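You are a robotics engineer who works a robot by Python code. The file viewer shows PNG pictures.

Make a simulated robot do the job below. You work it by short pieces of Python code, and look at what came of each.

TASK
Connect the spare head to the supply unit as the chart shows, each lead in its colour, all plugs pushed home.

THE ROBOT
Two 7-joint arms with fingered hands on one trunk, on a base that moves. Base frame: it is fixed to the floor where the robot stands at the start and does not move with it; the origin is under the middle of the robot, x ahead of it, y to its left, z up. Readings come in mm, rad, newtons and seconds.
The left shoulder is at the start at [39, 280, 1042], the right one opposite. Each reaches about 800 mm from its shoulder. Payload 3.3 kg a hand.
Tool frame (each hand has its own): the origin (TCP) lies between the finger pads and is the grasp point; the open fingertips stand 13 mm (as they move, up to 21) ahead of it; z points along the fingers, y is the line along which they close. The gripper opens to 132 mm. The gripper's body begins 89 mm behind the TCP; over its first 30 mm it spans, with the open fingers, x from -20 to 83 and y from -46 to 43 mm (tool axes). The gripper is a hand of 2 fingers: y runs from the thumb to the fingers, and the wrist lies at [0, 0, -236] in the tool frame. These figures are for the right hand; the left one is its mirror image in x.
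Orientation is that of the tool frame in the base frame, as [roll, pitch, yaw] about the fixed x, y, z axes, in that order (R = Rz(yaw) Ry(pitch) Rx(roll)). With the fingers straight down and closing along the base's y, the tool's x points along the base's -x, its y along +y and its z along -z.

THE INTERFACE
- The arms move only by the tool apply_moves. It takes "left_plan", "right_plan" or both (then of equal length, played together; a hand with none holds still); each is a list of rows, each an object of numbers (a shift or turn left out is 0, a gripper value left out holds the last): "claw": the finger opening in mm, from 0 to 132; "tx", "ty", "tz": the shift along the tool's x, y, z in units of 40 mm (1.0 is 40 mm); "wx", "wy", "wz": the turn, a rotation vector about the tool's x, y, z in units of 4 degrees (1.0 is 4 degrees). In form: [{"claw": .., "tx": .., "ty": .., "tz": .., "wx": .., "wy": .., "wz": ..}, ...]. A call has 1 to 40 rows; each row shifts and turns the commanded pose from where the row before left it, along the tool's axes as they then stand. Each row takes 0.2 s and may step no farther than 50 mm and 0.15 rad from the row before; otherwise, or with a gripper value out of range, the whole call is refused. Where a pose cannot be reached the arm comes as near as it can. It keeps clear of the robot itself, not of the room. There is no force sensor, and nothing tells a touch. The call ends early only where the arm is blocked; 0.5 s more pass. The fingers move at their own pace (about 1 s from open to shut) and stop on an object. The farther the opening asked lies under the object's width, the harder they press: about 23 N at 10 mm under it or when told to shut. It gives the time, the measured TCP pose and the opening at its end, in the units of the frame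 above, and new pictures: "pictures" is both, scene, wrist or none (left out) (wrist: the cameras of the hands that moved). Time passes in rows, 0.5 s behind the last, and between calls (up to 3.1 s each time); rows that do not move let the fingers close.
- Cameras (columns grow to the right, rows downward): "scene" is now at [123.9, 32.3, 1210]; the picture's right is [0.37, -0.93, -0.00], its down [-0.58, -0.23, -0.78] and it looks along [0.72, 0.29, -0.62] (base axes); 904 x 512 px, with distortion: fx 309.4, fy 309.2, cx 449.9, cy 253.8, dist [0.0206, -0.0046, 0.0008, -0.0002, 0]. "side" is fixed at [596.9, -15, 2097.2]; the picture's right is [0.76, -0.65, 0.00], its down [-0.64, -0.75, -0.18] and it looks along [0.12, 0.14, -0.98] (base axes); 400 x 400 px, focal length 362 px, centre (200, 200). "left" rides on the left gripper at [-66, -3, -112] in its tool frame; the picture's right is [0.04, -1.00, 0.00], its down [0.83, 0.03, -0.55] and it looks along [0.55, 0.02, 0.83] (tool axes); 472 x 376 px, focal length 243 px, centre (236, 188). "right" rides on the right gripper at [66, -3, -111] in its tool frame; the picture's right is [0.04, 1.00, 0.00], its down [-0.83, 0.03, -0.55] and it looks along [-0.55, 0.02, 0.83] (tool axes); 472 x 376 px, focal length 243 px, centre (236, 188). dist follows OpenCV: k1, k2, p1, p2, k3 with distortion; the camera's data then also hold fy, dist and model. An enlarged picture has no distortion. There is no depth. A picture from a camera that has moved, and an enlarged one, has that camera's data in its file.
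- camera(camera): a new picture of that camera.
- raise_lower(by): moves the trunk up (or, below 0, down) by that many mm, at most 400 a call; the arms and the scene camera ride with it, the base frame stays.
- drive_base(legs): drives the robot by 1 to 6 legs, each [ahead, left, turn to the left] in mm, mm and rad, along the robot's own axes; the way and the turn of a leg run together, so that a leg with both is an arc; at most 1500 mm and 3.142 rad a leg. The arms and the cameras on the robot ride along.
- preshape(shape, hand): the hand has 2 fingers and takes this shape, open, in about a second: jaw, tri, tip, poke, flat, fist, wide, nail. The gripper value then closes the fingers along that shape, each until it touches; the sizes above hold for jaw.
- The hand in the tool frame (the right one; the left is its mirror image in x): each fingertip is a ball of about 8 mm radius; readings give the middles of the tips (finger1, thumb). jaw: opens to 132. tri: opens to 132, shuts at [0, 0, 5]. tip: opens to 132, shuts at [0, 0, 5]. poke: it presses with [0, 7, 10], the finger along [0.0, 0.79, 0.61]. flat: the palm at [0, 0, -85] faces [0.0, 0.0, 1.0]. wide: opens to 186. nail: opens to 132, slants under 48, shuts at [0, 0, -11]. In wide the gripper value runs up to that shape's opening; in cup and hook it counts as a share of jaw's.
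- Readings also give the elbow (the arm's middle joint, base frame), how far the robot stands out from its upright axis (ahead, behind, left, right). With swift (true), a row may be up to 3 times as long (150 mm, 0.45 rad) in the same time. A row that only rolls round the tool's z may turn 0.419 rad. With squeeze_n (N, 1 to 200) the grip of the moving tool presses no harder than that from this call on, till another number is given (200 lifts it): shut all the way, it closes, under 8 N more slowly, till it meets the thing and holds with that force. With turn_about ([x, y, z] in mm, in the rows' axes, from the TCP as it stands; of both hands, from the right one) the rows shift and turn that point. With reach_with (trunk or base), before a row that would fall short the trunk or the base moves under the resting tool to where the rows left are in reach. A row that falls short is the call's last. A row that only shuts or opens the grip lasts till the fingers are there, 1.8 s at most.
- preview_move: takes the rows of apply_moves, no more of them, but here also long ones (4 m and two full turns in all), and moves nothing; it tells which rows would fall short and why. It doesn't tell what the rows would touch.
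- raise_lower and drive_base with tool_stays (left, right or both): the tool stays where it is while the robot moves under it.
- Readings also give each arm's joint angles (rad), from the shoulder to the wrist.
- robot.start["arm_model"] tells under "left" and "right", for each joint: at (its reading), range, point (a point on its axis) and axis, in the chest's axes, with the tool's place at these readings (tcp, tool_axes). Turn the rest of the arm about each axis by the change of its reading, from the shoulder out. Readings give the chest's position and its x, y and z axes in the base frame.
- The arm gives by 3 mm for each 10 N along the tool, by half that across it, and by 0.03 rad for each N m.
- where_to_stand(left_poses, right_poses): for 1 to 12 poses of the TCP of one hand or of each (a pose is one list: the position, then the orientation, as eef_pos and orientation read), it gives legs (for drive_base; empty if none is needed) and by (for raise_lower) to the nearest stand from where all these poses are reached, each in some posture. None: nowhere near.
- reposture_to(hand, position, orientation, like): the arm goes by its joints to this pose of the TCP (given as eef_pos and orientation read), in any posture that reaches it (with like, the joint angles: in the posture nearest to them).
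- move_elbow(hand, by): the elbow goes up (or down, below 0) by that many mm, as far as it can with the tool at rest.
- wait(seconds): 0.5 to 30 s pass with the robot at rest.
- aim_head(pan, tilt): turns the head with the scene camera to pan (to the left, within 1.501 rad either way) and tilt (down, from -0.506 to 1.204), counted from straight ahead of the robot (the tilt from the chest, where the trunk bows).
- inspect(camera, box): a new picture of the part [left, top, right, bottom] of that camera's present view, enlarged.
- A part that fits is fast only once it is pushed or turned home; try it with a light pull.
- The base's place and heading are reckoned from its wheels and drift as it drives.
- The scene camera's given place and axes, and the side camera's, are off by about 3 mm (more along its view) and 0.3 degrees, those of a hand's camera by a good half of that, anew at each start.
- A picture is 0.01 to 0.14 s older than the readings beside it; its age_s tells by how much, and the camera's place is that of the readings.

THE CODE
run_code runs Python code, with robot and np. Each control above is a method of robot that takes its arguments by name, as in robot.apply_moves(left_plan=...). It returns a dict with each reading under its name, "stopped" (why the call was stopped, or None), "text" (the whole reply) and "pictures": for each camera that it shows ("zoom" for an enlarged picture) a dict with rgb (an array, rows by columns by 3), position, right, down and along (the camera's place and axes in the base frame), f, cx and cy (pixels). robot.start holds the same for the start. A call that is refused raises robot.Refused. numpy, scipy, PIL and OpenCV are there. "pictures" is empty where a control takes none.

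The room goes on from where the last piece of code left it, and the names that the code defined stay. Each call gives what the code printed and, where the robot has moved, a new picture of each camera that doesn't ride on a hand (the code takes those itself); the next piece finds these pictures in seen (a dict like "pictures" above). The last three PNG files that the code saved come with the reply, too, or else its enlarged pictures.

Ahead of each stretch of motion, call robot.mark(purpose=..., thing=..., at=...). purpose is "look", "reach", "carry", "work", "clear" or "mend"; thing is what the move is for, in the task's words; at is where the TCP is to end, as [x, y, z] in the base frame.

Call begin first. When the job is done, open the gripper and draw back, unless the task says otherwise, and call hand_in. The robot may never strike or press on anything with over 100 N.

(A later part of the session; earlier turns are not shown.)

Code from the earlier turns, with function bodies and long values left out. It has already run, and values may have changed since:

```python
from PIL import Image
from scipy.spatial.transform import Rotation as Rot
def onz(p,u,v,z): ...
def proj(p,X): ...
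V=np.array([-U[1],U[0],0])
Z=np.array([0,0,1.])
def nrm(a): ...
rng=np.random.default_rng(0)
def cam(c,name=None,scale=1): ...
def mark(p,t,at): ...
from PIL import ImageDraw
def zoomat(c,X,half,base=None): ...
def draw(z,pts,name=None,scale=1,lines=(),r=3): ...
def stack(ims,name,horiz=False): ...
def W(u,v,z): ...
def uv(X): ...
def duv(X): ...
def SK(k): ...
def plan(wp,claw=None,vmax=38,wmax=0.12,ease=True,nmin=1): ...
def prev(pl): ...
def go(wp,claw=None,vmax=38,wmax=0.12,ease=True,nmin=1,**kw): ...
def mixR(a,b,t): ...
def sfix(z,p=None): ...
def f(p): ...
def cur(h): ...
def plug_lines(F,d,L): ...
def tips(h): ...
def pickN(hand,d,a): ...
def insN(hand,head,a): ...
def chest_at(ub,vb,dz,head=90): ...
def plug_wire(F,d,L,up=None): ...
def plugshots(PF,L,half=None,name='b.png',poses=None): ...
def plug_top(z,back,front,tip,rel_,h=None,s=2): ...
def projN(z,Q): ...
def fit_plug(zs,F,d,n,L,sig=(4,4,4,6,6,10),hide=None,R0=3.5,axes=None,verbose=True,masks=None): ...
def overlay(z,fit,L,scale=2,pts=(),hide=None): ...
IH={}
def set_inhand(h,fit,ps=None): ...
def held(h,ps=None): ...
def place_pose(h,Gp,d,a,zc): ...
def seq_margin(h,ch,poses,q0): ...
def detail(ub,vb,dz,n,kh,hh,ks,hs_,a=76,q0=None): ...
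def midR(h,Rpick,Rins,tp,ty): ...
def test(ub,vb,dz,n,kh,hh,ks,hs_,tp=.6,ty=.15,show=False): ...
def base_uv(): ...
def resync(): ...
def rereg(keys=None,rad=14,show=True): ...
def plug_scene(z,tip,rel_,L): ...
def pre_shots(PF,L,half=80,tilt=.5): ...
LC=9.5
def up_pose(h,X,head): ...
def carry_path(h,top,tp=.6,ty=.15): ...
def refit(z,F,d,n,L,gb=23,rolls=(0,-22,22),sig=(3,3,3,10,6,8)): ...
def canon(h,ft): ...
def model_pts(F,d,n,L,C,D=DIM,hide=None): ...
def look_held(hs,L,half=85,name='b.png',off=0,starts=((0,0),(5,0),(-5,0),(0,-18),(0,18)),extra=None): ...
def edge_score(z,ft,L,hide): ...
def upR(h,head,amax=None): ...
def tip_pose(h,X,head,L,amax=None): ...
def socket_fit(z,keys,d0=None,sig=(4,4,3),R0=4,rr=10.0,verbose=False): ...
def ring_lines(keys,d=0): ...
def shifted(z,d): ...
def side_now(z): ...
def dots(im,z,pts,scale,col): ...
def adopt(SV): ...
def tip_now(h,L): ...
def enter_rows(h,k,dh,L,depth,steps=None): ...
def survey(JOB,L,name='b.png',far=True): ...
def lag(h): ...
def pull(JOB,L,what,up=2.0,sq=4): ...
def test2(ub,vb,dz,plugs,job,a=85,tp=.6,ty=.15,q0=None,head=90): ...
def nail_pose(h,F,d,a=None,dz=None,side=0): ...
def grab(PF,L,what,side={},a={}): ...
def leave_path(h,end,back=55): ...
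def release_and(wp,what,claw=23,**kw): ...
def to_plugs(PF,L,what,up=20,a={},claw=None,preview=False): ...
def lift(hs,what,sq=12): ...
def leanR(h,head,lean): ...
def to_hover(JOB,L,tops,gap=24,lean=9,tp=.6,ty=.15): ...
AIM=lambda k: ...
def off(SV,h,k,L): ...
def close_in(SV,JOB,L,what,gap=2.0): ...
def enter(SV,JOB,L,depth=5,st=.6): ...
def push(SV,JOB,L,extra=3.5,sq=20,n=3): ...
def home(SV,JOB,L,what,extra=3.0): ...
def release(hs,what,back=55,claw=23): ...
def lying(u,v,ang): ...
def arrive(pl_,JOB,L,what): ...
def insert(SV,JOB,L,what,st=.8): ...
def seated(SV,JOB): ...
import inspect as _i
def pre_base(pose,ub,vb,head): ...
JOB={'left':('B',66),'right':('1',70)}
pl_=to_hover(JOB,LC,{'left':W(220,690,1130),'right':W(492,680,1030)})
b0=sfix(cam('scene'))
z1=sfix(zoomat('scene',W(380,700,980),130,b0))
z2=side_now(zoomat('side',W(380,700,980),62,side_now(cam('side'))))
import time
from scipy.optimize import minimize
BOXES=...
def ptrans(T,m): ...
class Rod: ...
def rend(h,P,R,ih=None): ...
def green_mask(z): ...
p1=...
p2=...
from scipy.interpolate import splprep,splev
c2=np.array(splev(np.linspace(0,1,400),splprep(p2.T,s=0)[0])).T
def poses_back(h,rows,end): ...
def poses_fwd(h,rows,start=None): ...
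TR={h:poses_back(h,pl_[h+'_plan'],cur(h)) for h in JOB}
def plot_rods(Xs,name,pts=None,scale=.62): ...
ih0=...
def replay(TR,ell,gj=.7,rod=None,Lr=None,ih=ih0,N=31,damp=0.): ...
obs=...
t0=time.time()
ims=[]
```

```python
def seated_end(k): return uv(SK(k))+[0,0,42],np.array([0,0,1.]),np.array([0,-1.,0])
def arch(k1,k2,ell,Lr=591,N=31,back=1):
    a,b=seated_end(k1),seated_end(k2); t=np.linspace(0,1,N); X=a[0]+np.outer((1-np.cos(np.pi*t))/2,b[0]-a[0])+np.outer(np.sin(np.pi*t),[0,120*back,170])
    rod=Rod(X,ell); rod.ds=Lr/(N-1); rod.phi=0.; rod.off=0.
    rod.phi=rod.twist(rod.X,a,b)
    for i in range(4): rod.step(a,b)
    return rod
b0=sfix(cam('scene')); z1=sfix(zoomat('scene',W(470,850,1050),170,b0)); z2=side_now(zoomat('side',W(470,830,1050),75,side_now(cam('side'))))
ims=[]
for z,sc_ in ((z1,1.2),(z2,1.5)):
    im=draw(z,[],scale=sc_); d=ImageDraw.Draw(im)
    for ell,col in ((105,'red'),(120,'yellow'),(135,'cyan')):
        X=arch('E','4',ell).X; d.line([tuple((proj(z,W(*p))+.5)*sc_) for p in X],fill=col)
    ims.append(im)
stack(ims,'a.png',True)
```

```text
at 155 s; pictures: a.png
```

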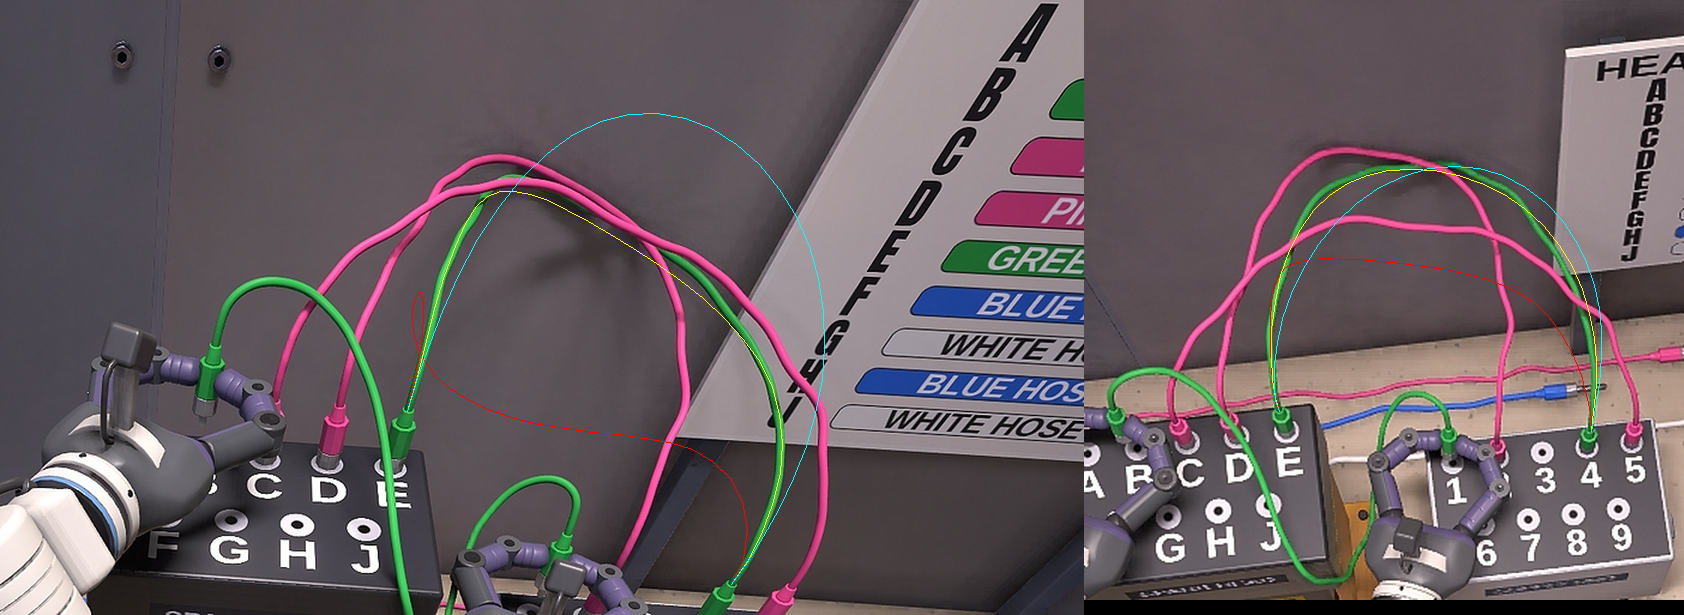

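```python
def resample(P,N):
    P=np.array(P,float); tck=splprep(P.T,s=0,k=3)[0]; C=np.array(splev(np.linspace(0,1,500),tck)).T; s=np.r_[0,np.cumsum(np.linalg.norm(np.diff(C,axis=0),axis=1))]
    return np.column_stack([np.interp(np.linspace(0,s[-1],N),s,C[:,i]) for i in range(3)]),s[-1]
import copy
a=rend('left',*cur('left')); b=rend('right',*cur('right'))
X,ln=resample([a[0],[266,765,1088],[290,770,1100],[317,766,1091],[348,733,1066],[368,671,1021],[378,641,993],[393,636,957],[420,648,925],[442,690,915],[452,745,950],[470,775,972],[495,780,972],b[0]],31); print(ln)
rod0=Rod(X,120); rod0.ds=591/30
rr,_=replay(TR,112); rod0.off=rr.off; ph=rod0.twist(X,a,b)-rod0.off; rod0.phi=(ph+np.pi)%(2*np.pi)-np.pi; print(np.degrees(rod0.phi))
r1=copy.deepcopy(rod0); Xs=[X]
for i in range(8): Xs.append(r1.step(a,b,damp=.3).copy())
for i in range(3): Xs.append(r1.step(a,b).copy())
print(np.degrees(r1.phi))
plot_rods(Xs,'a.png',obs)
```

```text
568.6913616316191
-65.14709197539362
4.630003681811796
at 155 s; pictures: a.png
```

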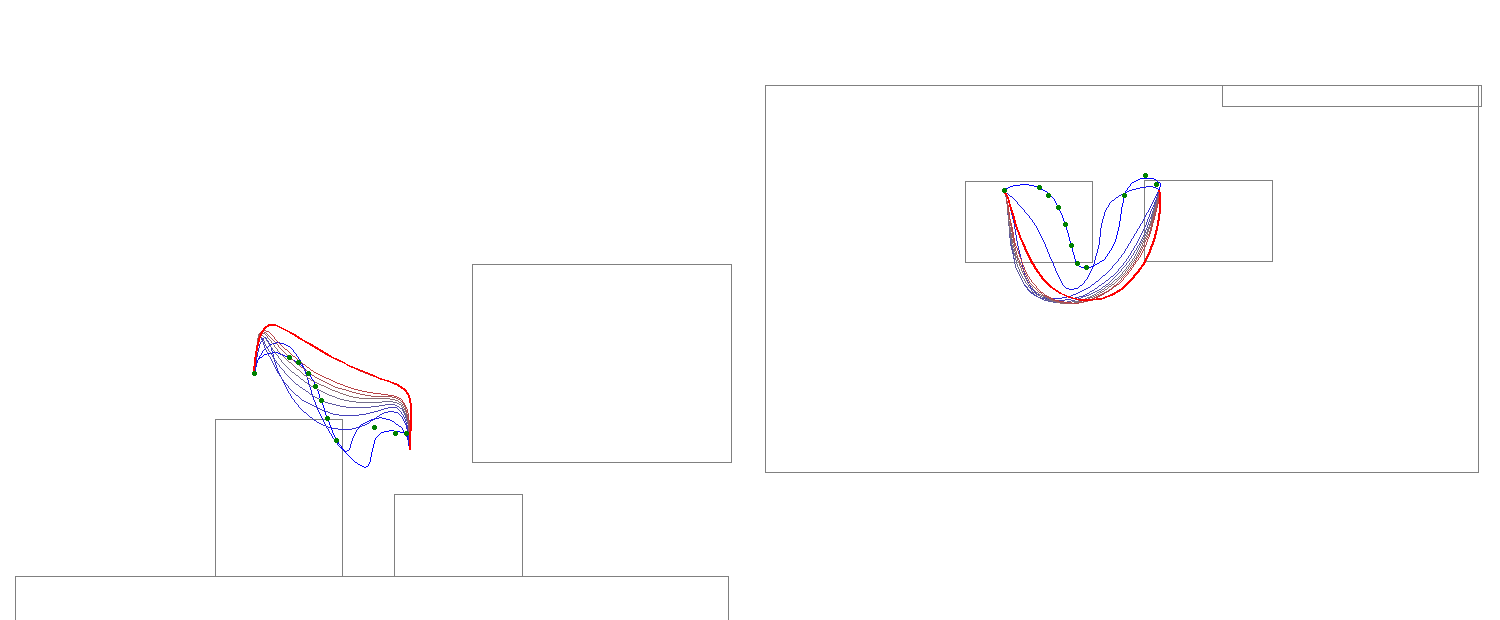

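```python
src=_i.getsource(Rod.step)
import textwrap
src=textwrap.dedent(src).replace("if damp: E+=","""if len(s.caps):
            A,B_,Rr=s.caps[:,:3],s.caps[:,3:6],s.caps[:,6]; AB=B_-A
            for wa in (0.,.5):
                Y=X[:-1]*(1-wa)+X[1:]*wa; dY=Y[:,None,:]-A[None]; tt=np.clip((dY*AB).sum(2)/(AB*AB).sum(1),0,1); dd=dY-tt[...,None]*AB; dn=np.sqrt((dd*dd).sum(2))+1e-9; p=np.maximum(Rr+3-dn,0)
                E+=.5*kc*(p*p).sum(); g=-kc*((p/dn)[...,None]*dd).sum(1); G[:-1]+=g*(1-wa); G[1:]+=g*wa
        if damp: E+=""")
exec(src); Rod.step=step
def hand_caps(h,P,R):
    sx=-1 if h=='left' else 1; f=lambda p:uv(P+R@np.array(p,float)); C=[]
    for sy in (1,-1):
        pts=[(0,18*sy,-11),(0,34*sy,-15),(0,55*sy,-42),(0,30*sy,-88)]
        C+=[np.r_[f(a),f(b),10] for a,b in zip(pts[:-1],pts[1:])]
    C+=[np.r_[f((0,25,-110)),f((0,-25,-110)),24],np.r_[f((0,0,-130)),f((0,0,-236)),36],np.r_[f((20*sx,0,-115)),f((70*sx,0,-112)),14]]
    return C
STAND={k:arch(k[0],k[1],121).X for k in ('E4','D2','C5')}
def stand_caps(keys=None):
    C=[]
    for k,X in STAND.items():
        if keys is None or k in keys: C+=[np.r_[X[i],X[i+3],8] for i in range(0,30,3)]
    return C
def replay2(TR,rod,ih=None,damp=.05,sub=2,stand=True):
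    rod=copy.deepcopy(rod); Xs=[]; ih=ih or IH; SC_=stand_caps() if stand else []
    for i in range(len(TR['left'])):
        a=rend('left',*TR['left'][i],ih['left']); b=rend('right',*TR['right'][i],ih['right'])
        rod.caps=np.array(hand_caps('left',*TR['left'][i])+hand_caps('right',*TR['right'][i])+SC_)
        for j in range(sub): X=rod.step(a,b,damp=damp,it=120)
        Xs.append(X.copy())
    return rod,Xs
t0=time.time()
rod1,Xs=replay2({h:[cur(h)]*6 for h in JOB},rod0,damp=.3); ims=[plot_rods(Xs,None,obs)]; print(time.time()-t0)
def redrape(mid,leans,heads):
    wp={}
    for h,(k,hd) in JOB.items():
        P,R=cur(h); hv=tip_pose(h,SK(k)+Z*24,hd,LC); m=(mid[h],leanR(h,heads[h],leans[h]))
        wp[h]=[(P+Z*35-V*25,mixR(R,m[1],.2)),m,(hv[0]+Z*60-V*40,mixR(m[1],hv[1],.45)),hv]
    return plan(wp,vmax=36,wmax=.115)
pl2=redrape({'left':W(120,660,1110),'right':W(610,660,1050)},{'left':28,'right':28},{'left':75,'right':85})
TR2={h:poses_fwd(h,pl2[h+'_plan']) for h in JOB}; print(len(TR2['left']))
rod2,Xs=replay2({h:TR2[h]+TR2[h][-1:]*4 for h in JOB},rod1); ims.append(plot_rods(Xs[::2]+Xs[-1:],None)); print(time.time()-t0)
stack(ims,'a.png')
```

```text
1.8001761436462402
17
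8.0525963306427
at 155 s; pictures: a.png
```

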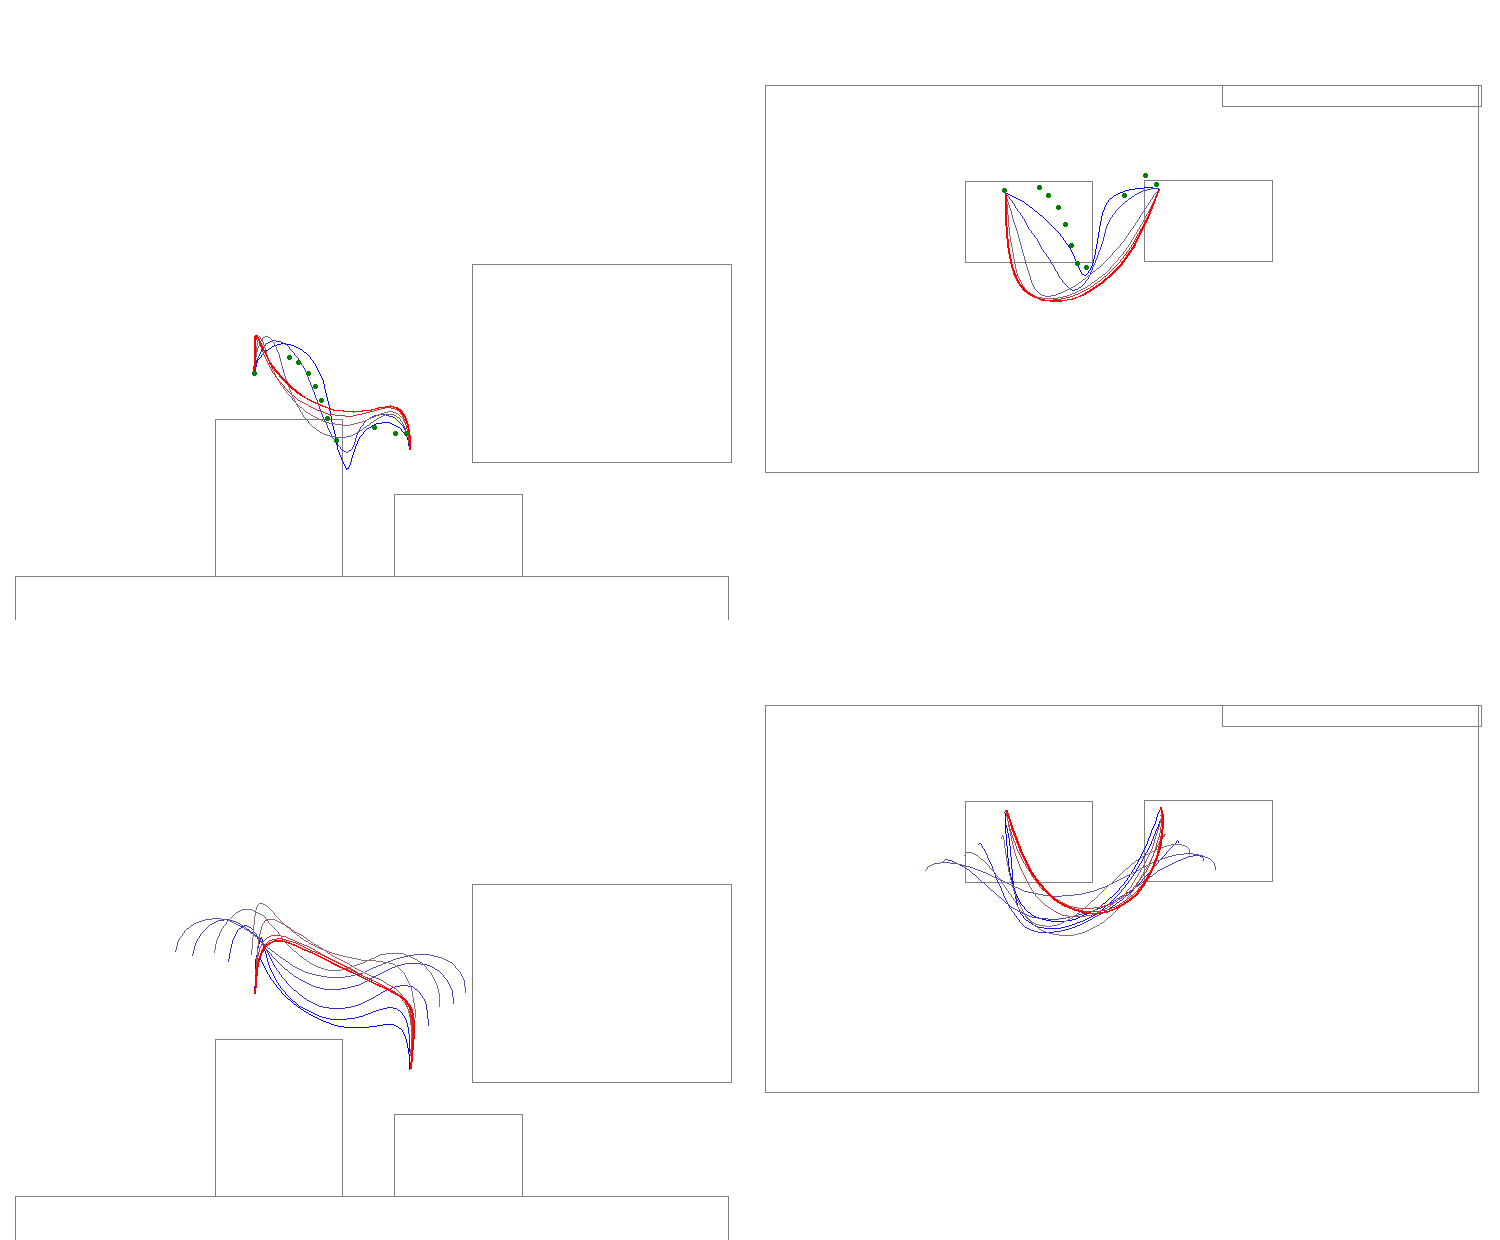

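```python
def apex(X): return X[10:21].mean(0).round(0)
t0=time.time(); ims=[]
for nm,mid,ln_ in [('a',{'left':W(220,700,1100),'right':W(530,700,1030)},25),('b',{'left':W(220,700,1100),'right':W(530,700,1030)},38),('c',{'left':W(180,690,1100),'right':W(560,690,1050)},35),('d',{'left':W(250,700,1090),'right':W(510,700,1000)},30),('e',{'left':W(150,690,1150),'right':W(600,690,1130)},-25)]:
    pl2=redrape(mid,{'left':ln_,'right':ln_},{'left':72,'right':80})
    TR2={h:poses_fwd(h,pl2[h+'_plan']) for h in JOB}; n=len(TR2['left']); k=n//2
    rod2,Xs=replay2({h:TR2[h][:k]+[TR2[h][k]]*4+TR2[h][k:]+TR2[h][-1:]*3 for h in JOB},rod1,damp=.02); print(nm,n,apex(Xs[k+3]),apex(Xs[-1]),np.degrees(rod2.phi).round(0),time.time()-t0)
    ims.append(plot_rods(Xs[::3]+Xs[-1:],None).crop((50,200,1400,500)))
stack(ims,'a.png')
```

```text
a 11 [ 377.  560. 1154.] [ 412.  616. 1113.] 13.0 5.1907994747161865
b 13 [ 400.  594. 1191.] [ 430.  639. 1143.] 24.0 10.882357358932495
c 14 [ 381.  583. 1170.] [ 421.  627. 1129.] 18.0 16.576327085494995
d 12 [ 396.  566. 1162.] [ 417.  621. 1121.] 16.0 21.717021465301514
e 19 [ 361.  552. 1144.] [ 396.  604. 1086.] 2.0 29.41401219367981
at 155 s; pictures: a.png
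```

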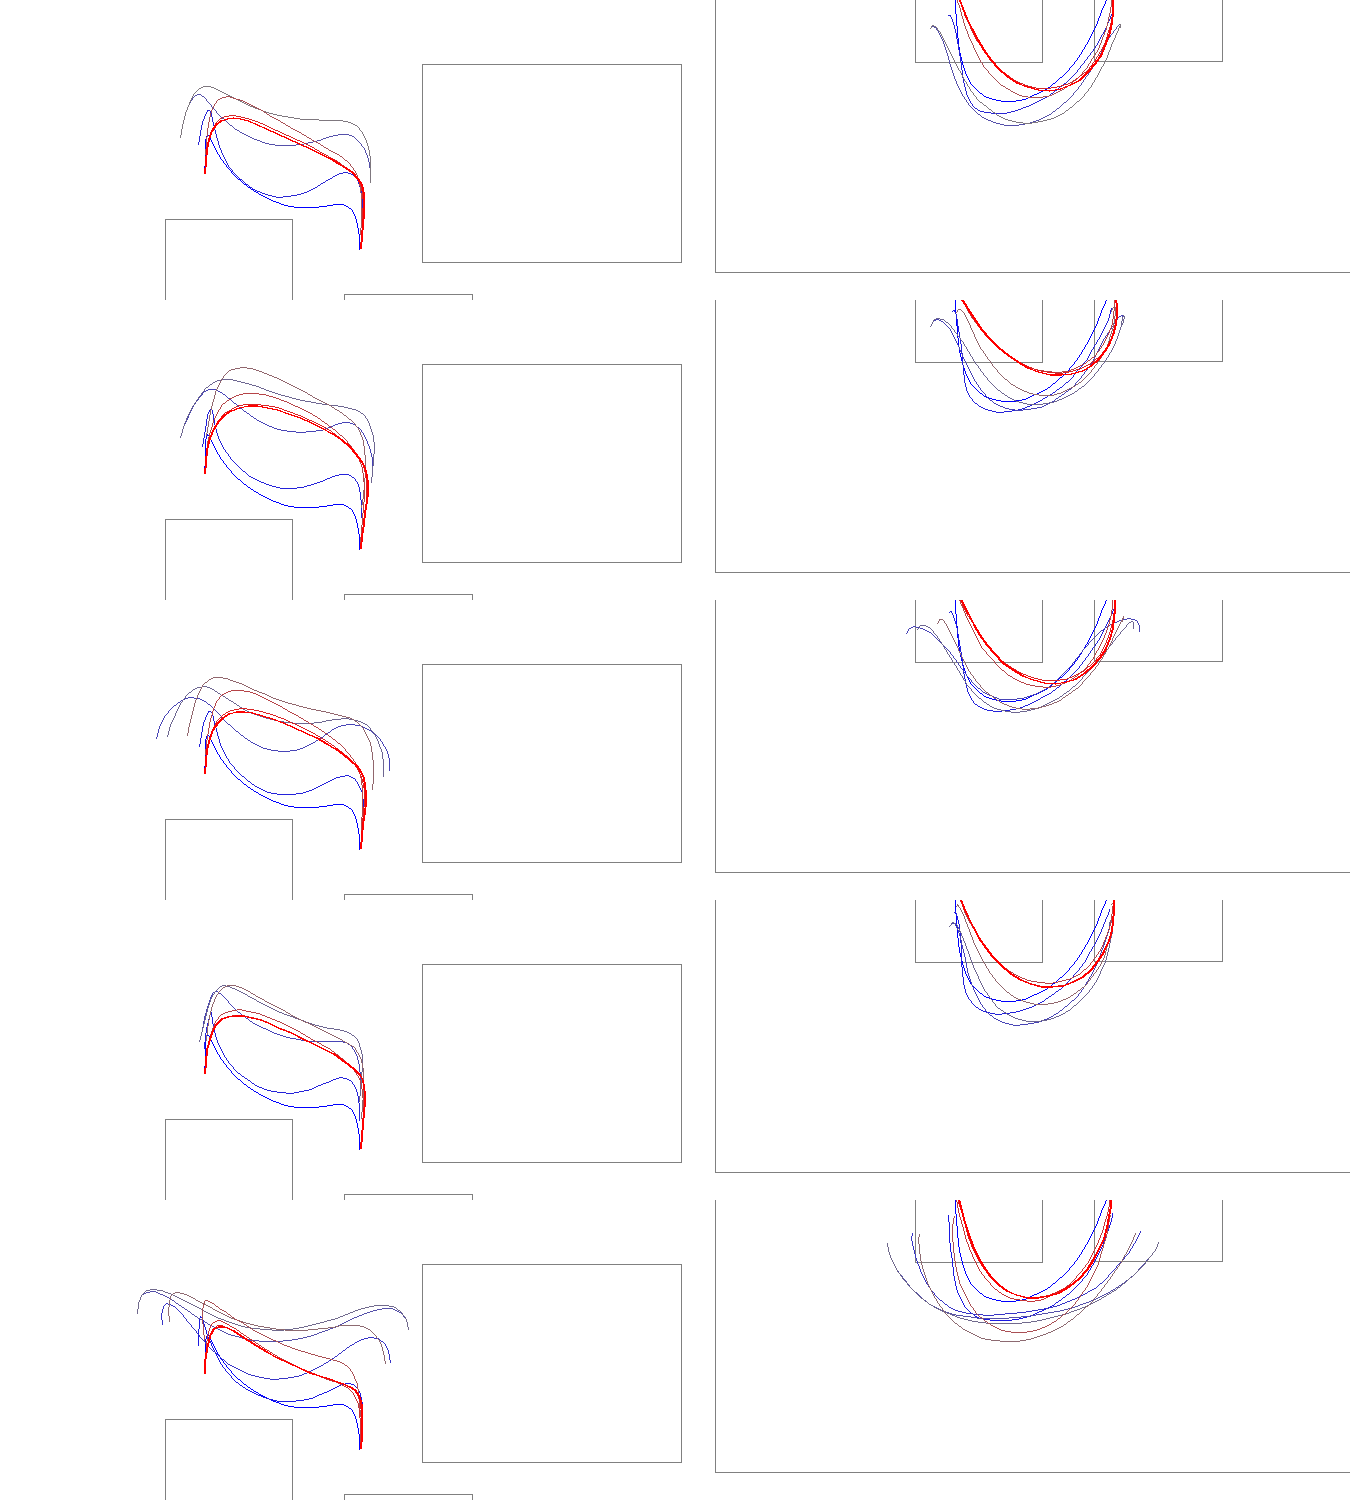

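```python
def step(s,a,b,damp=0.,it=300):
    N=len(s.X); EI=s.ell**3; ds=s.ds; sc=EI/ds; kc=sc/ds**2*1.5; ke=sc/ds**2*2
    tw=b is not None
    if not tw: s.phi=None
    elif s.phi is None: s.off=s.twist(s.X,a,b); s.phi=0.
    wt=np.ones(N)*ds
    if b is None: wt[-1]+=s.plugw
    Xp=s.X.copy(); k=np.ones(N)*sc; k[0]*=2; k[-1]*=2; ar=np.arange(N)
    bx=[(np.array(lo)-3.,np.array(hi)+3.) for lo,hi in BOXES]
    caps=s.caps
    if len(caps):
        A,AB,Rr=caps[:,:3],caps[:,3:6]-caps[:,:3],caps[:,6]; ab2=(AB*AB).sum(1)
    def f(x,ret=False):
        y=x.reshape(-1,3); l=np.sqrt((y*y).sum(1)); t=y/l[:,None]; X=np.vstack([a[0],a[0]+ds*np.cumsum(t,0)])
        if ret: return X
        T=np.vstack([a[1],t,-b[1] if tw else t[-1]])
        c=np.clip((T[:-1]*T[1:]).sum(1),-.999,1-1e-12); th=np.arccos(c); E=.5*(k*th*th).sum(); dc=-k*th/np.sqrt(1-c*c)
        gt=dc[:-1,None]*T[:-2]+dc[1:,None]*T[2:]; G=np.zeros_like(X)
        if tw:
            m=ptrans(T,a[2]); ph=np.arctan2(np.cross(m,b[2])@T[-1],m@b[2])-s.off; ph=s.phi+(ph-s.phi+np.pi)%(2*np.pi)-np.pi; K=s.gj*EI/(ds*(N-1)); E+=.5*K*ph*ph
            kb=2*np.cross(T[:-1],T[1:])/(1+c)[:,None]; gt+=s.sg*K*ph*(kb[:-1]+kb[1:])/2
            d=X[-1]-b[0]; E+=.5*ke*d@d; G[-1]+=ke*d
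        E+=(wt*(X[:,2]-1000)).sum(); G[:,2]+=wt
        for lo,hi in bx:
            D=np.c_[X-lo,hi-X]; p=D.min(1)
            if p.max()>0: j=D.argmin(1); p=np.maximum(p,0); E+=.5*kc*(p*p).sum(); G[ar,j%3]+=kc*p*np.where(j<3,1,-1)
        if len(caps):
            Y=np.vstack([X[:-1],(X[:-1]+X[1:])/2]); dY=Y[:,None,:]-A[None]; tt=np.clip((dY*AB).sum(2)/ab2,0,1); dd=dY-tt[...,None]*AB; dn=np.sqrt((dd*dd).sum(2))+1e-9; p=np.maximum(Rr+3-dn,0)
            E+=.5*kc*(p*p).sum(); g=-kc*((p/dn)[...,None]*dd).sum(1); G[:-1]+=g[:N-1]+g[N-1:]/2; G[1:]+=g[N-1:]/2
        if damp: E+=.5*damp*((X-Xp)**2).sum(); G+=damp*(X-Xp)
        gt+=ds*np.cumsum(G[:0:-1],0)[::-1]
        gy=(gt-t*(gt*t).sum(1)[:,None])/l[:,None]
        return E/sc,gy.ravel()/sc
    e=np.diff(s.X,axis=0); x0=(e/np.linalg.norm(e,axis=1)[:,None]).ravel(); s.f=f; s.x0=x0
    r=minimize(f,x0,jac=True,method='L-BFGS-B',options=dict(maxiter=it,maxcor=30,ftol=1e-10,gtol=2e-4))
    s.X=f(r.x,True); s.nit=r.nit; s.E=r.fun
    if tw: ph=s.twist(s.X,a,b)-s.off; s.phi+=(ph-s.phi+np.pi)%(2*np.pi)-np.pi
    return s.X
Rod.step=step
a=rend('left',*cur('left')); b=rend('right',*cur('right'))
for sg in (1,-1):
    Rod.sg=sg; r=copy.deepcopy(rod0); r.step(a,b,it=1); x=r.x0; E,g=r.f(x); dx=rng.normal(size=x.shape)*1e-6; print(sg,(r.f(x+dx)[0]-r.f(x-dx)[0])/2,g@dx)
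```

```text
1 9.445990899692447e-06 9.445990899446948e-06
-1 -1.0498731572994302e-06 -9.839261509409897e-07
at 155 s; pictures: none, as the robot has not moved
```

```python
Rod.sg=1
STAND={k:arch(k[0],k[1],121).X for k in ('E4','D2','C5')}
print({k:apex(X) for k,X in STAND.items()})
for ell in (110,115,120,125,130): print(ell,apex(arch('E','4',ell).X),apex(arch('C','5',ell).X),apex(arch('B','1',ell).X))
def replay2(TR,rod,ih=None,damp=.05,sub=1,stand=True):
    rod=copy.deepcopy(rod); Xs=[]; ih=ih or IH; SC_=stand_caps() if stand else []
    for i in range(len(TR['left'])):
        a=rend('left',*TR['left'][i],ih['left']); b=rend('right',*TR['right'][i],ih['right'])
        rod.caps=np.array(hand_caps('left',*TR['left'][i])+hand_caps('right',*TR['right'][i])+SC_)
        for j in range(sub): X=rod.step(a,b,damp=damp)
        Xs.append(X.copy())
    return rod,Xs
t0=time.time()
rod1,Xs=replay2({h:[cur(h)]*8 for h in JOB},rod0,damp=.3); ims=[plot_rods(Xs,None,obs).crop((50,130,1400,480))]; print(time.time()-t0,rod1.nit)
for nm,mid,ln_ in [('a',{'left':W(220,700,1100),'right':W(530,700,1030)},22),('b',{'left':W(220,700,1100),'right':W(530,700,1030)},35),('d',{'left':W(250,700,1090),'right':W(510,700,1000)},28)]:
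    pl2=redrape(mid,{'left':ln_,'right':ln_},{'left':72,'right':80})
    TR2={h:poses_fwd(h,pl2[h+'_plan']) for h in JOB}; n=len(TR2['left']); k=n//2
    rod2,Xs=replay2({h:TR2[h][:k]+[TR2[h][k]]*3+TR2[h][k:]+TR2[h][-1:]*2 for h in JOB},rod1,damp=.02); print(nm,n,apex(Xs[k+3]),apex(Xs[-1]),np.degrees(rod2.phi).round(0),time.time()-t0)
    ims.append(plot_rods(Xs[::2]+Xs[-1:],None).crop((50,130,1400,480)))
stack(ims,'a.png')
```

```text
{'E4': array([ 521.,  912., 1064.]), 'D2': array([ 476.,  911., 1079.]), 'C5': array([ 490.,  886., 1044.])}
110 [475. 916. 959.] [469. 890. 976.] [355. 916. 959.]
115 [477. 916. 977.] [ 478.  893. 1004.] [357. 916. 977.]
120 [ 520.  913. 1060.] [ 487.  888. 1037.] [ 400.  913. 1060.]
125 [ 523.  911. 1072.] [ 499.  872. 1073.] [ 403.  911. 1072.]
130 [ 535.  896. 1099.] [ 511.  832. 1114.] [ 415.  896. 1099.]
0.2673604488372803 5
a 11 [ 379.  585. 1039.] [359. 636. 941.] -24.0 0.8529605865478516
b 13 [ 392.  593. 1059.] [359. 636. 941.] -24.0 1.6493420600891113
d 11 [ 373.  572. 1036.] [359. 636. 941.] -24.0 2.2297074794769287
at 155 s; pictures: a.png
```

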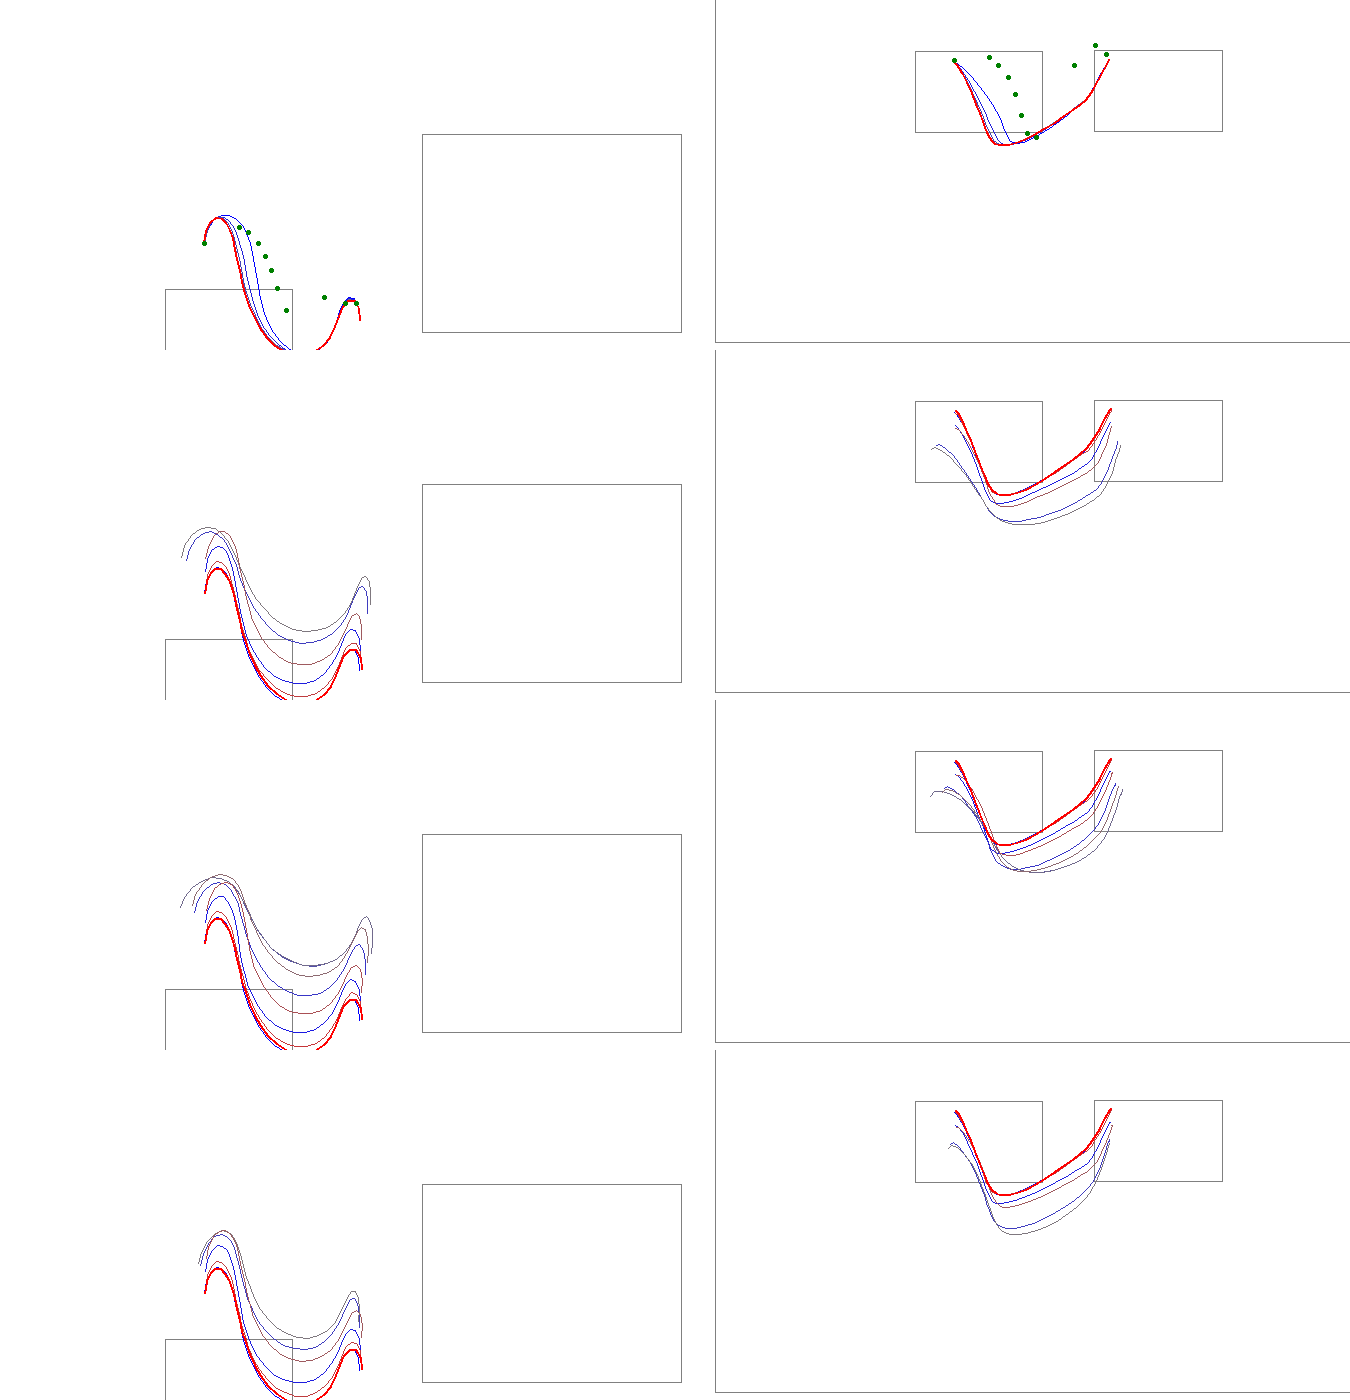

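```python
BOX0=list(BOXES)
def free_scan(span,dz,leans,ell,tw=0,inward=0):
    global BOXES
    BOXES=[]; N=31; t=np.linspace(0,1,N); out=[]
    A=np.array([0,0,1000.+dz]); B=np.array([span,0,1000.])
    X=A+np.outer(t,B-A)+np.outer(np.sin(np.pi*t)**2,[0,-80,-140])+np.outer(np.sin(np.pi*t)**.5,[0,0,30])
    X,_=resample(X,N); rod=Rod(X,ell); rod.ds=591/30; rod.off=np.radians(tw)
    for l in leans:
        Rl=Rot.from_euler('x',-l,degrees=True); ta=Rl.apply(Rot.from_euler('y',inward,degrees=True).apply([0,0,1.])); tb=Rl.apply(Rot.from_euler('y',-inward,degrees=True).apply([0,0,1.])); sd=Rl.apply([0,-1.,0])
        a=(A,ta,sd); b=(B,tb,sd)
        if rod.phi is None: rod.phi=(rod.twist(rod.X,a,b)-rod.off+np.pi)%(2*np.pi)-np.pi
        for j in range(4): rod.step(a,b,damp=.02 if j<3 else 0)
        out.append('%d:(%d,%d)'%(l,apex(rod.X)[1],apex(rod.X)[2]-1000-dz/2))
    BOXES=BOX0; return ' '.join(out)
for ell in (120,130):
  for span in (250,350,450):
    print(ell,span,'back',free_scan(span,60,[0,15,30,45,60,75,90,60,30,10],ell))
    print(ell,span,'fwd ',free_scan(span,60,[0,-15,-30,-45,-20,0,10],ell))
    print(ell,span,'inw ',free_scan(span,60,[0,-15,-30,-45,-20,0,10],ell,inward=45))
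```

```text
120 250 back 0:(-175,42) 15:(-131,131) 30:(181,-44) 45:(175,-76) 60:(164,-105) 75:(151,-129) 90:(134,-151) 60:(164,-105) 30:(181,-44) 10:(181,9)
120 250 fwd  0:(-175,42) -15:(-182,-5) -30:(-181,-43) -45:(-175,-76) -20:(-183,-19) 0:(-175,41) 10:(-158,87)
120 250 inw  0:(-122,-112) -15:(-150,-103) -30:(-151,-114) -45:(-146,-129) -20:(-151,-106) 0:(-124,-111) 10:(147,-101)
120 350 back 0:(-149,55) 15:(160,9) 30:(162,-27) 45:(158,-57) 60:(150,-84) 75:(138,-108) 90:(124,-129) 60:(150,-84) 30:(162,-27) 10:(158,22)
120 350 fwd  0:(-149,55) -15:(-160,9) -30:(-162,-27) -45:(-158,-57) -20:(-162,-4) 0:(-149,54) 10:(-121,108)
120 350 inw  0:(-31,-147) -15:(-118,-113) -30:(-126,-114) -45:(-126,-123) -20:(-122,-112) 0:(-31,-147) 10:(109,-116)
120 450 back 0:(-94,66) 15:(114,26) 30:(122,-3) 45:(123,-28) 60:(119,-51) 75:(112,-72) 90:(102,-90) 60:(119,-51) 30:(121,-3) 10:(110,37)
120 450 fwd  0:(-94,66) -15:(-114,26) -30:(-122,-3) -45:(-123,-28) -20:(-117,16) 0:(-94,66) 10:(110,37)
120 450 inw  0:(0,-117) -15:(-75,-101) -30:(-93,-96) -45:(-98,-100) -20:(-85,-97) 0:(0,-117) 10:(63,-105)
130 250 back 0:(-154,116) 15:(186,44) 30:(192,-6) 45:(189,-47) 60:(180,-82) 75:(166,-112) 90:(149,-139) 60:(180,-82) 30:(192,-6) 10:(180,63)
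130 250 fwd  0:(-154,116) -15:(-186,44) -30:(-192,-6) -45:(-189,-47) -20:(-189,26) 0:(-154,115) 10:(180,64)
130 250 inw  0:(-175,-40) -15:(-179,-57) -30:(-176,-80) -45:(-169,-103) -20:(-179,-65) 0:(-175,-40) 10:(137,-114)
130 350 back 0:(-112,132) 15:(159,57) 30:(170,9) 45:(170,-30) 60:(163,-63) 75:(152,-92) 90:(136,-117) 60:(163,-63) 30:(170,9) 10:(151,76)
130 350 fwd  0:(-112,132) -15:(-159,57) -30:(-170,9) -45:(-170,-30) -20:(-164,39) 0:(-112,132) 10:(151,76)
130 350 inw  0:(-138,-77) -15:(-152,-73) -30:(-153,-84) -45:(-148,-100) -20:(-153,-76) 0:(-140,-75) 10:(150,-70)
130 450 back 0:(-1,130) 15:(106,66) 30:(123,26) 45:(129,-6) 60:(127,-33) 75:(121,-58) 90:(110,-80) 60:(127,-34) 30:(123,26) 10:(95,82)
130 450 fwd  0:(-1,130) -15:(-106,66) -30:(-123,26) -45:(-129,-6) -20:(-114,51) 0:(0,130) 10:(95,82)
130 450 inw  0:(0,-113) -15:(-108,-72) -30:(-116,-74) -45:(-116,-82) -20:(-112,-71) 0:(-2,-113) 10:(101,-76)
at 155 s; pictures: none, as the robot has not moved
```

```python
_hc=hand_caps
def hand_caps(h,P,R): return _hc(h,P,R)[6:]
ims=[]
for ell,gj in ((117,.7),(124,.3),(122,1.)):
    r0=copy.deepcopy(rod0); r0.ell=ell; r0.gj=gj
    for nm,mid,ln_ in [('a',{'left':W(215,690,1120),'right':W(550,690,1060)},24),('b',{'left':W(215,690,1120),'right':W(550,690,1060)},36)]:
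        pl2=redrape(mid,{'left':ln_,'right':ln_},{'left':76,'right':88})
        TR2={h:poses_fwd(h,pl2[h+'_plan']) for h in JOB}; n=len(TR2['left']); k=n//2
        rod2,Xs=replay2({h:TR2[h][:k]+[TR2[h][k]]*4+TR2[h][k:]+TR2[h][-1:]*3 for h in JOB},r0,damp=.02); print(ell,gj,nm,n,apex(Xs[k+3]),apex(Xs[-1]),np.degrees(rod2.phi).round(0))
        if nm=='b': ims.append(plot_rods(Xs[::2]+Xs[-1:],None).crop((50,50,1400,480)))
stack(ims,'a.png'); prev(pl2)
```

```text
117 0.7 a 13 [ 389.  864. 1134.] [371. 919. 985.] 71.0
117 0.7 b 14 [ 393.  883. 1127.] [371. 919. 985.] 71.0
124 0.3 a 13 [ 382.  863. 1135.] [ 356.  920. 1012.] 105.0
124 0.3 b 14 [ 391.  882. 1129.] [ 356.  920. 1012.] 105.0
122 1.0 a 13 [ 387.  863. 1135.] [ 384.  920. 1001.] 59.0
122 1.0 b 14 [ 393.  882. 1128.] [ 384.  920. 1001.] 59.0
rows 13 | every row is in reach
left fingertips at the last pose, as now bent (base frame): [[606.0, 515.0, 1045.0], [620.0, 494.0, 1045.0]]
right fingertips at the last pose, as now bent (base frame): [[835.0, 367.0, 927.0], [819.0, 385.0, 927.0]]
at 155 s; pictures: scene, side, a.png
```

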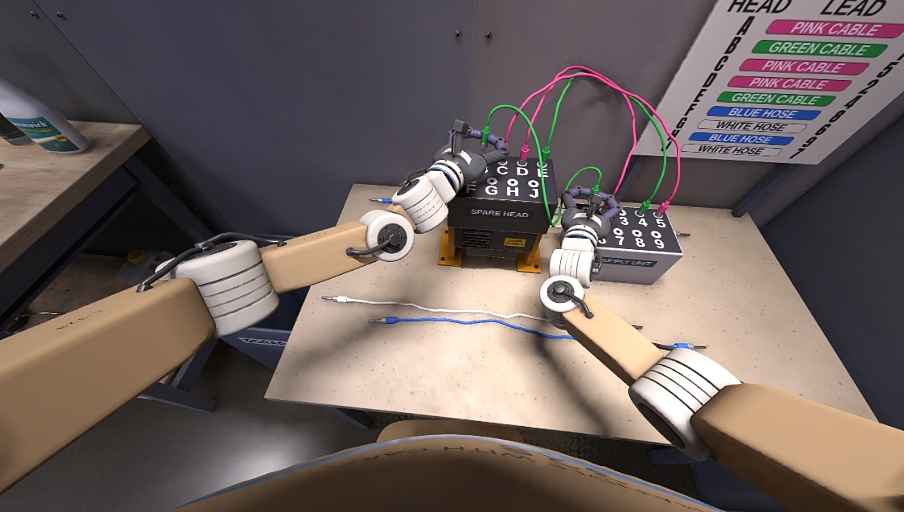

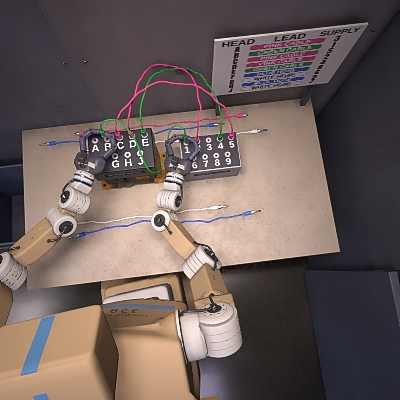

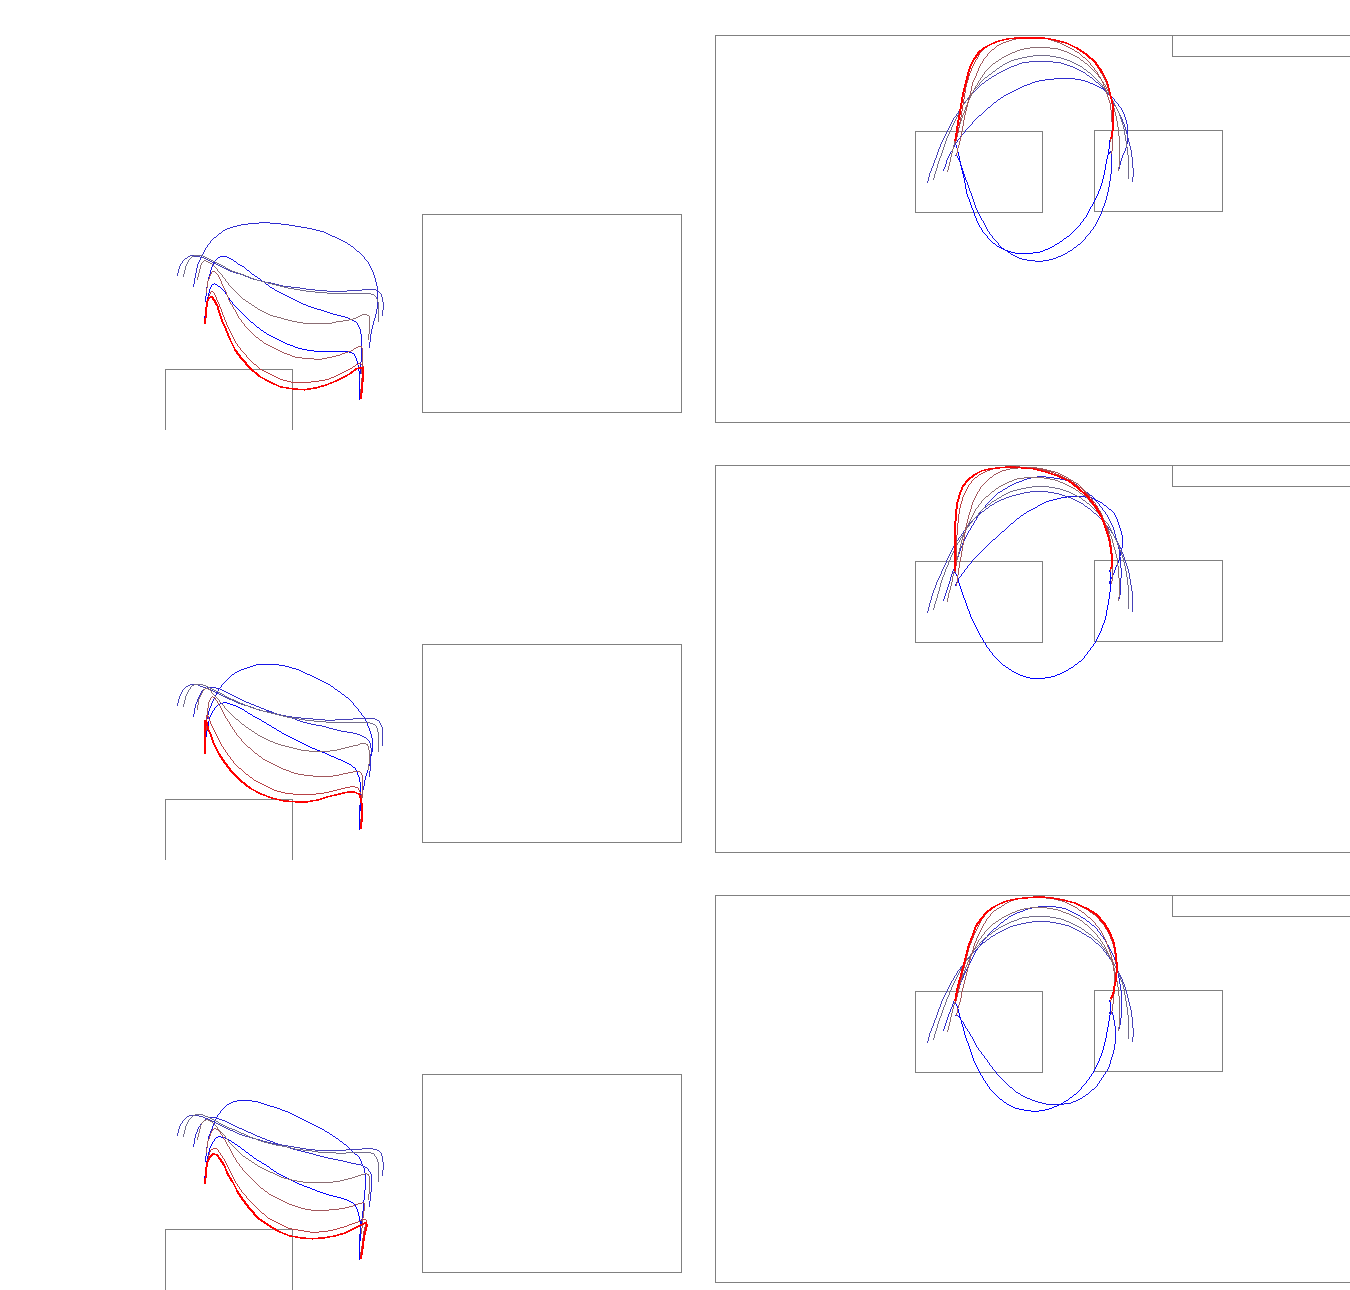

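```python
mid={'left':W(205,690,1120),'right':W(570,690,1060)}; wp={}
for h,hd in (('left',76),('right',90)):
    P,R=cur(h); m=(mid[h],leanR(h,hd,28)); wp[h]=[(P+Z*35-V*25,mixR(R,m[1],.15)),m]
mark('mend','green cable',mid['left']); go(wp,vmax=30,wmax=.1,gain=.7)
_=look_held(['left','right'],LC)
```

```text
left read [ 205.4  689.2 1119.7] lag [ 0.4 -0.8 -0.3] rot [ 0.3 -0.1 -0.1] grip 8.8 q [ 0.87  0.08 -0.85  1.78 -0.19 -1.3   2.45]
right read [ 570.4  690.1 1063.6] lag [0.4 0.1 3.6] rot [-0.2 -0.1  0. ] grip 8.4 q [ 0.23  0.63 -0.05  2.16 -0.48 -1.08  2.61]
left in hand: face [ 22.   -0.3 -12.9] a 96.6 yaw 1.1 | grip 22.0 behind face, e 1.7
   scores [0.72, 0.72, 0.72, 0.66, 0.64] roll 3  world tilt (u,v) [ -7.7 -27.8]
right in hand: face [-21.6  -1.  -10.8] a 98.8 yaw 1.2 | grip 21.1 behind face, e 4.6
   scores [0.72, 0.72, 0.71, 0.56, 0.73] roll 3  world tilt (u,v) [  0.3 -29.3]
at 158 s; pictures: scene, side, b.png
```

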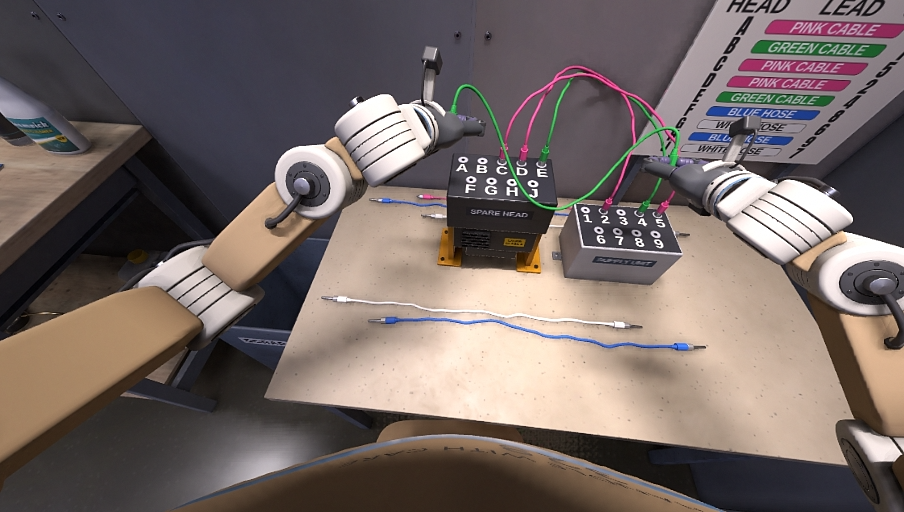

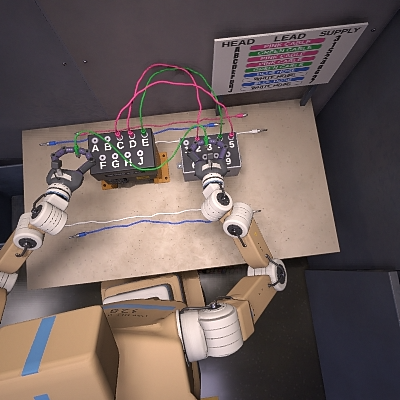

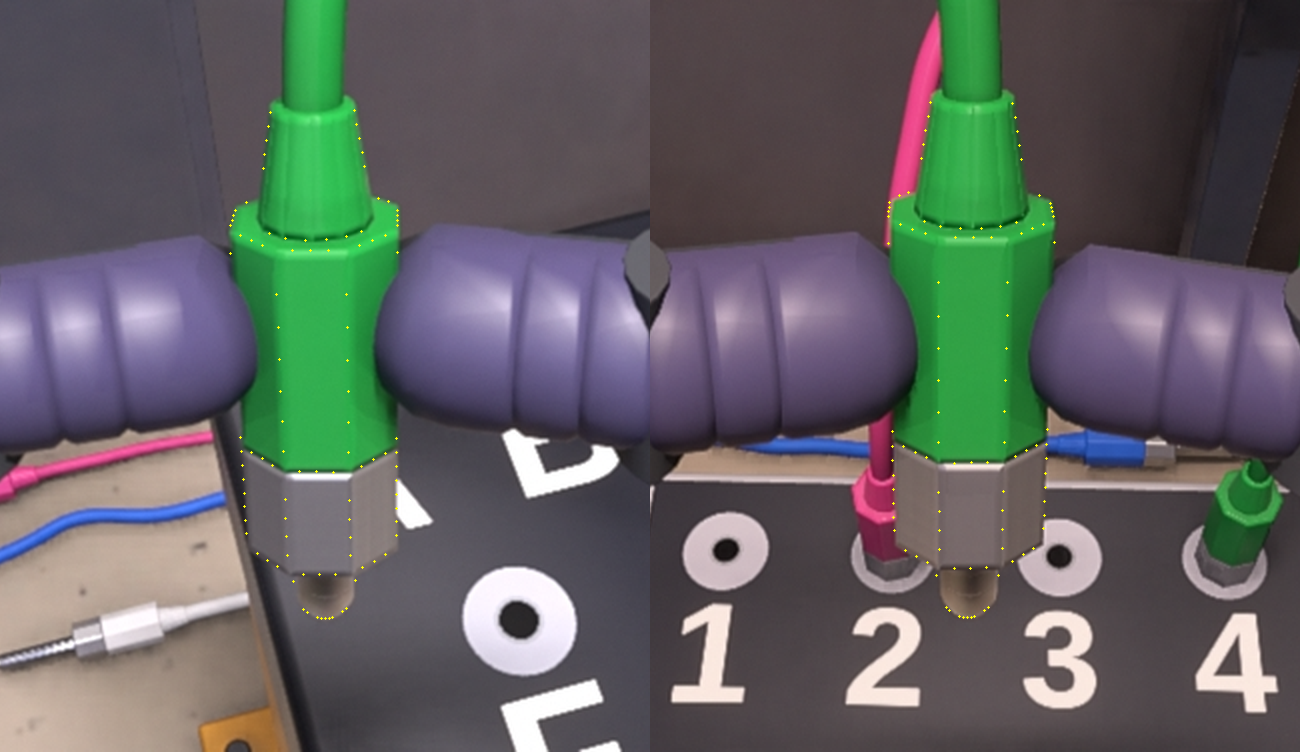

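```python
b0=sfix(cam('scene')); z1=sfix(zoomat('scene',W(385,690,1090),135,b0)); z2=side_now(zoomat('side',W(385,690,1090),80,side_now(cam('side'))))
draw(z1,[],'a.png',scale=1.5); draw(z2,[],'b.png',scale=2.4)
a=rend('left',*cur('left')); b=rend('right',*cur('right')); print(a,b)
```

```text
(array([ 206.34,  689.68, 1141.06]), array([0.13, 0.49, 0.86]), array([-0.26, -0.82,  0.5 ])) (array([ 568.75,  693.54, 1082.66]), array([-0.  ,  0.51,  0.86]), array([ 0.05, -0.86,  0.51]))
at 158 s; pictures: a.png, b.png
```

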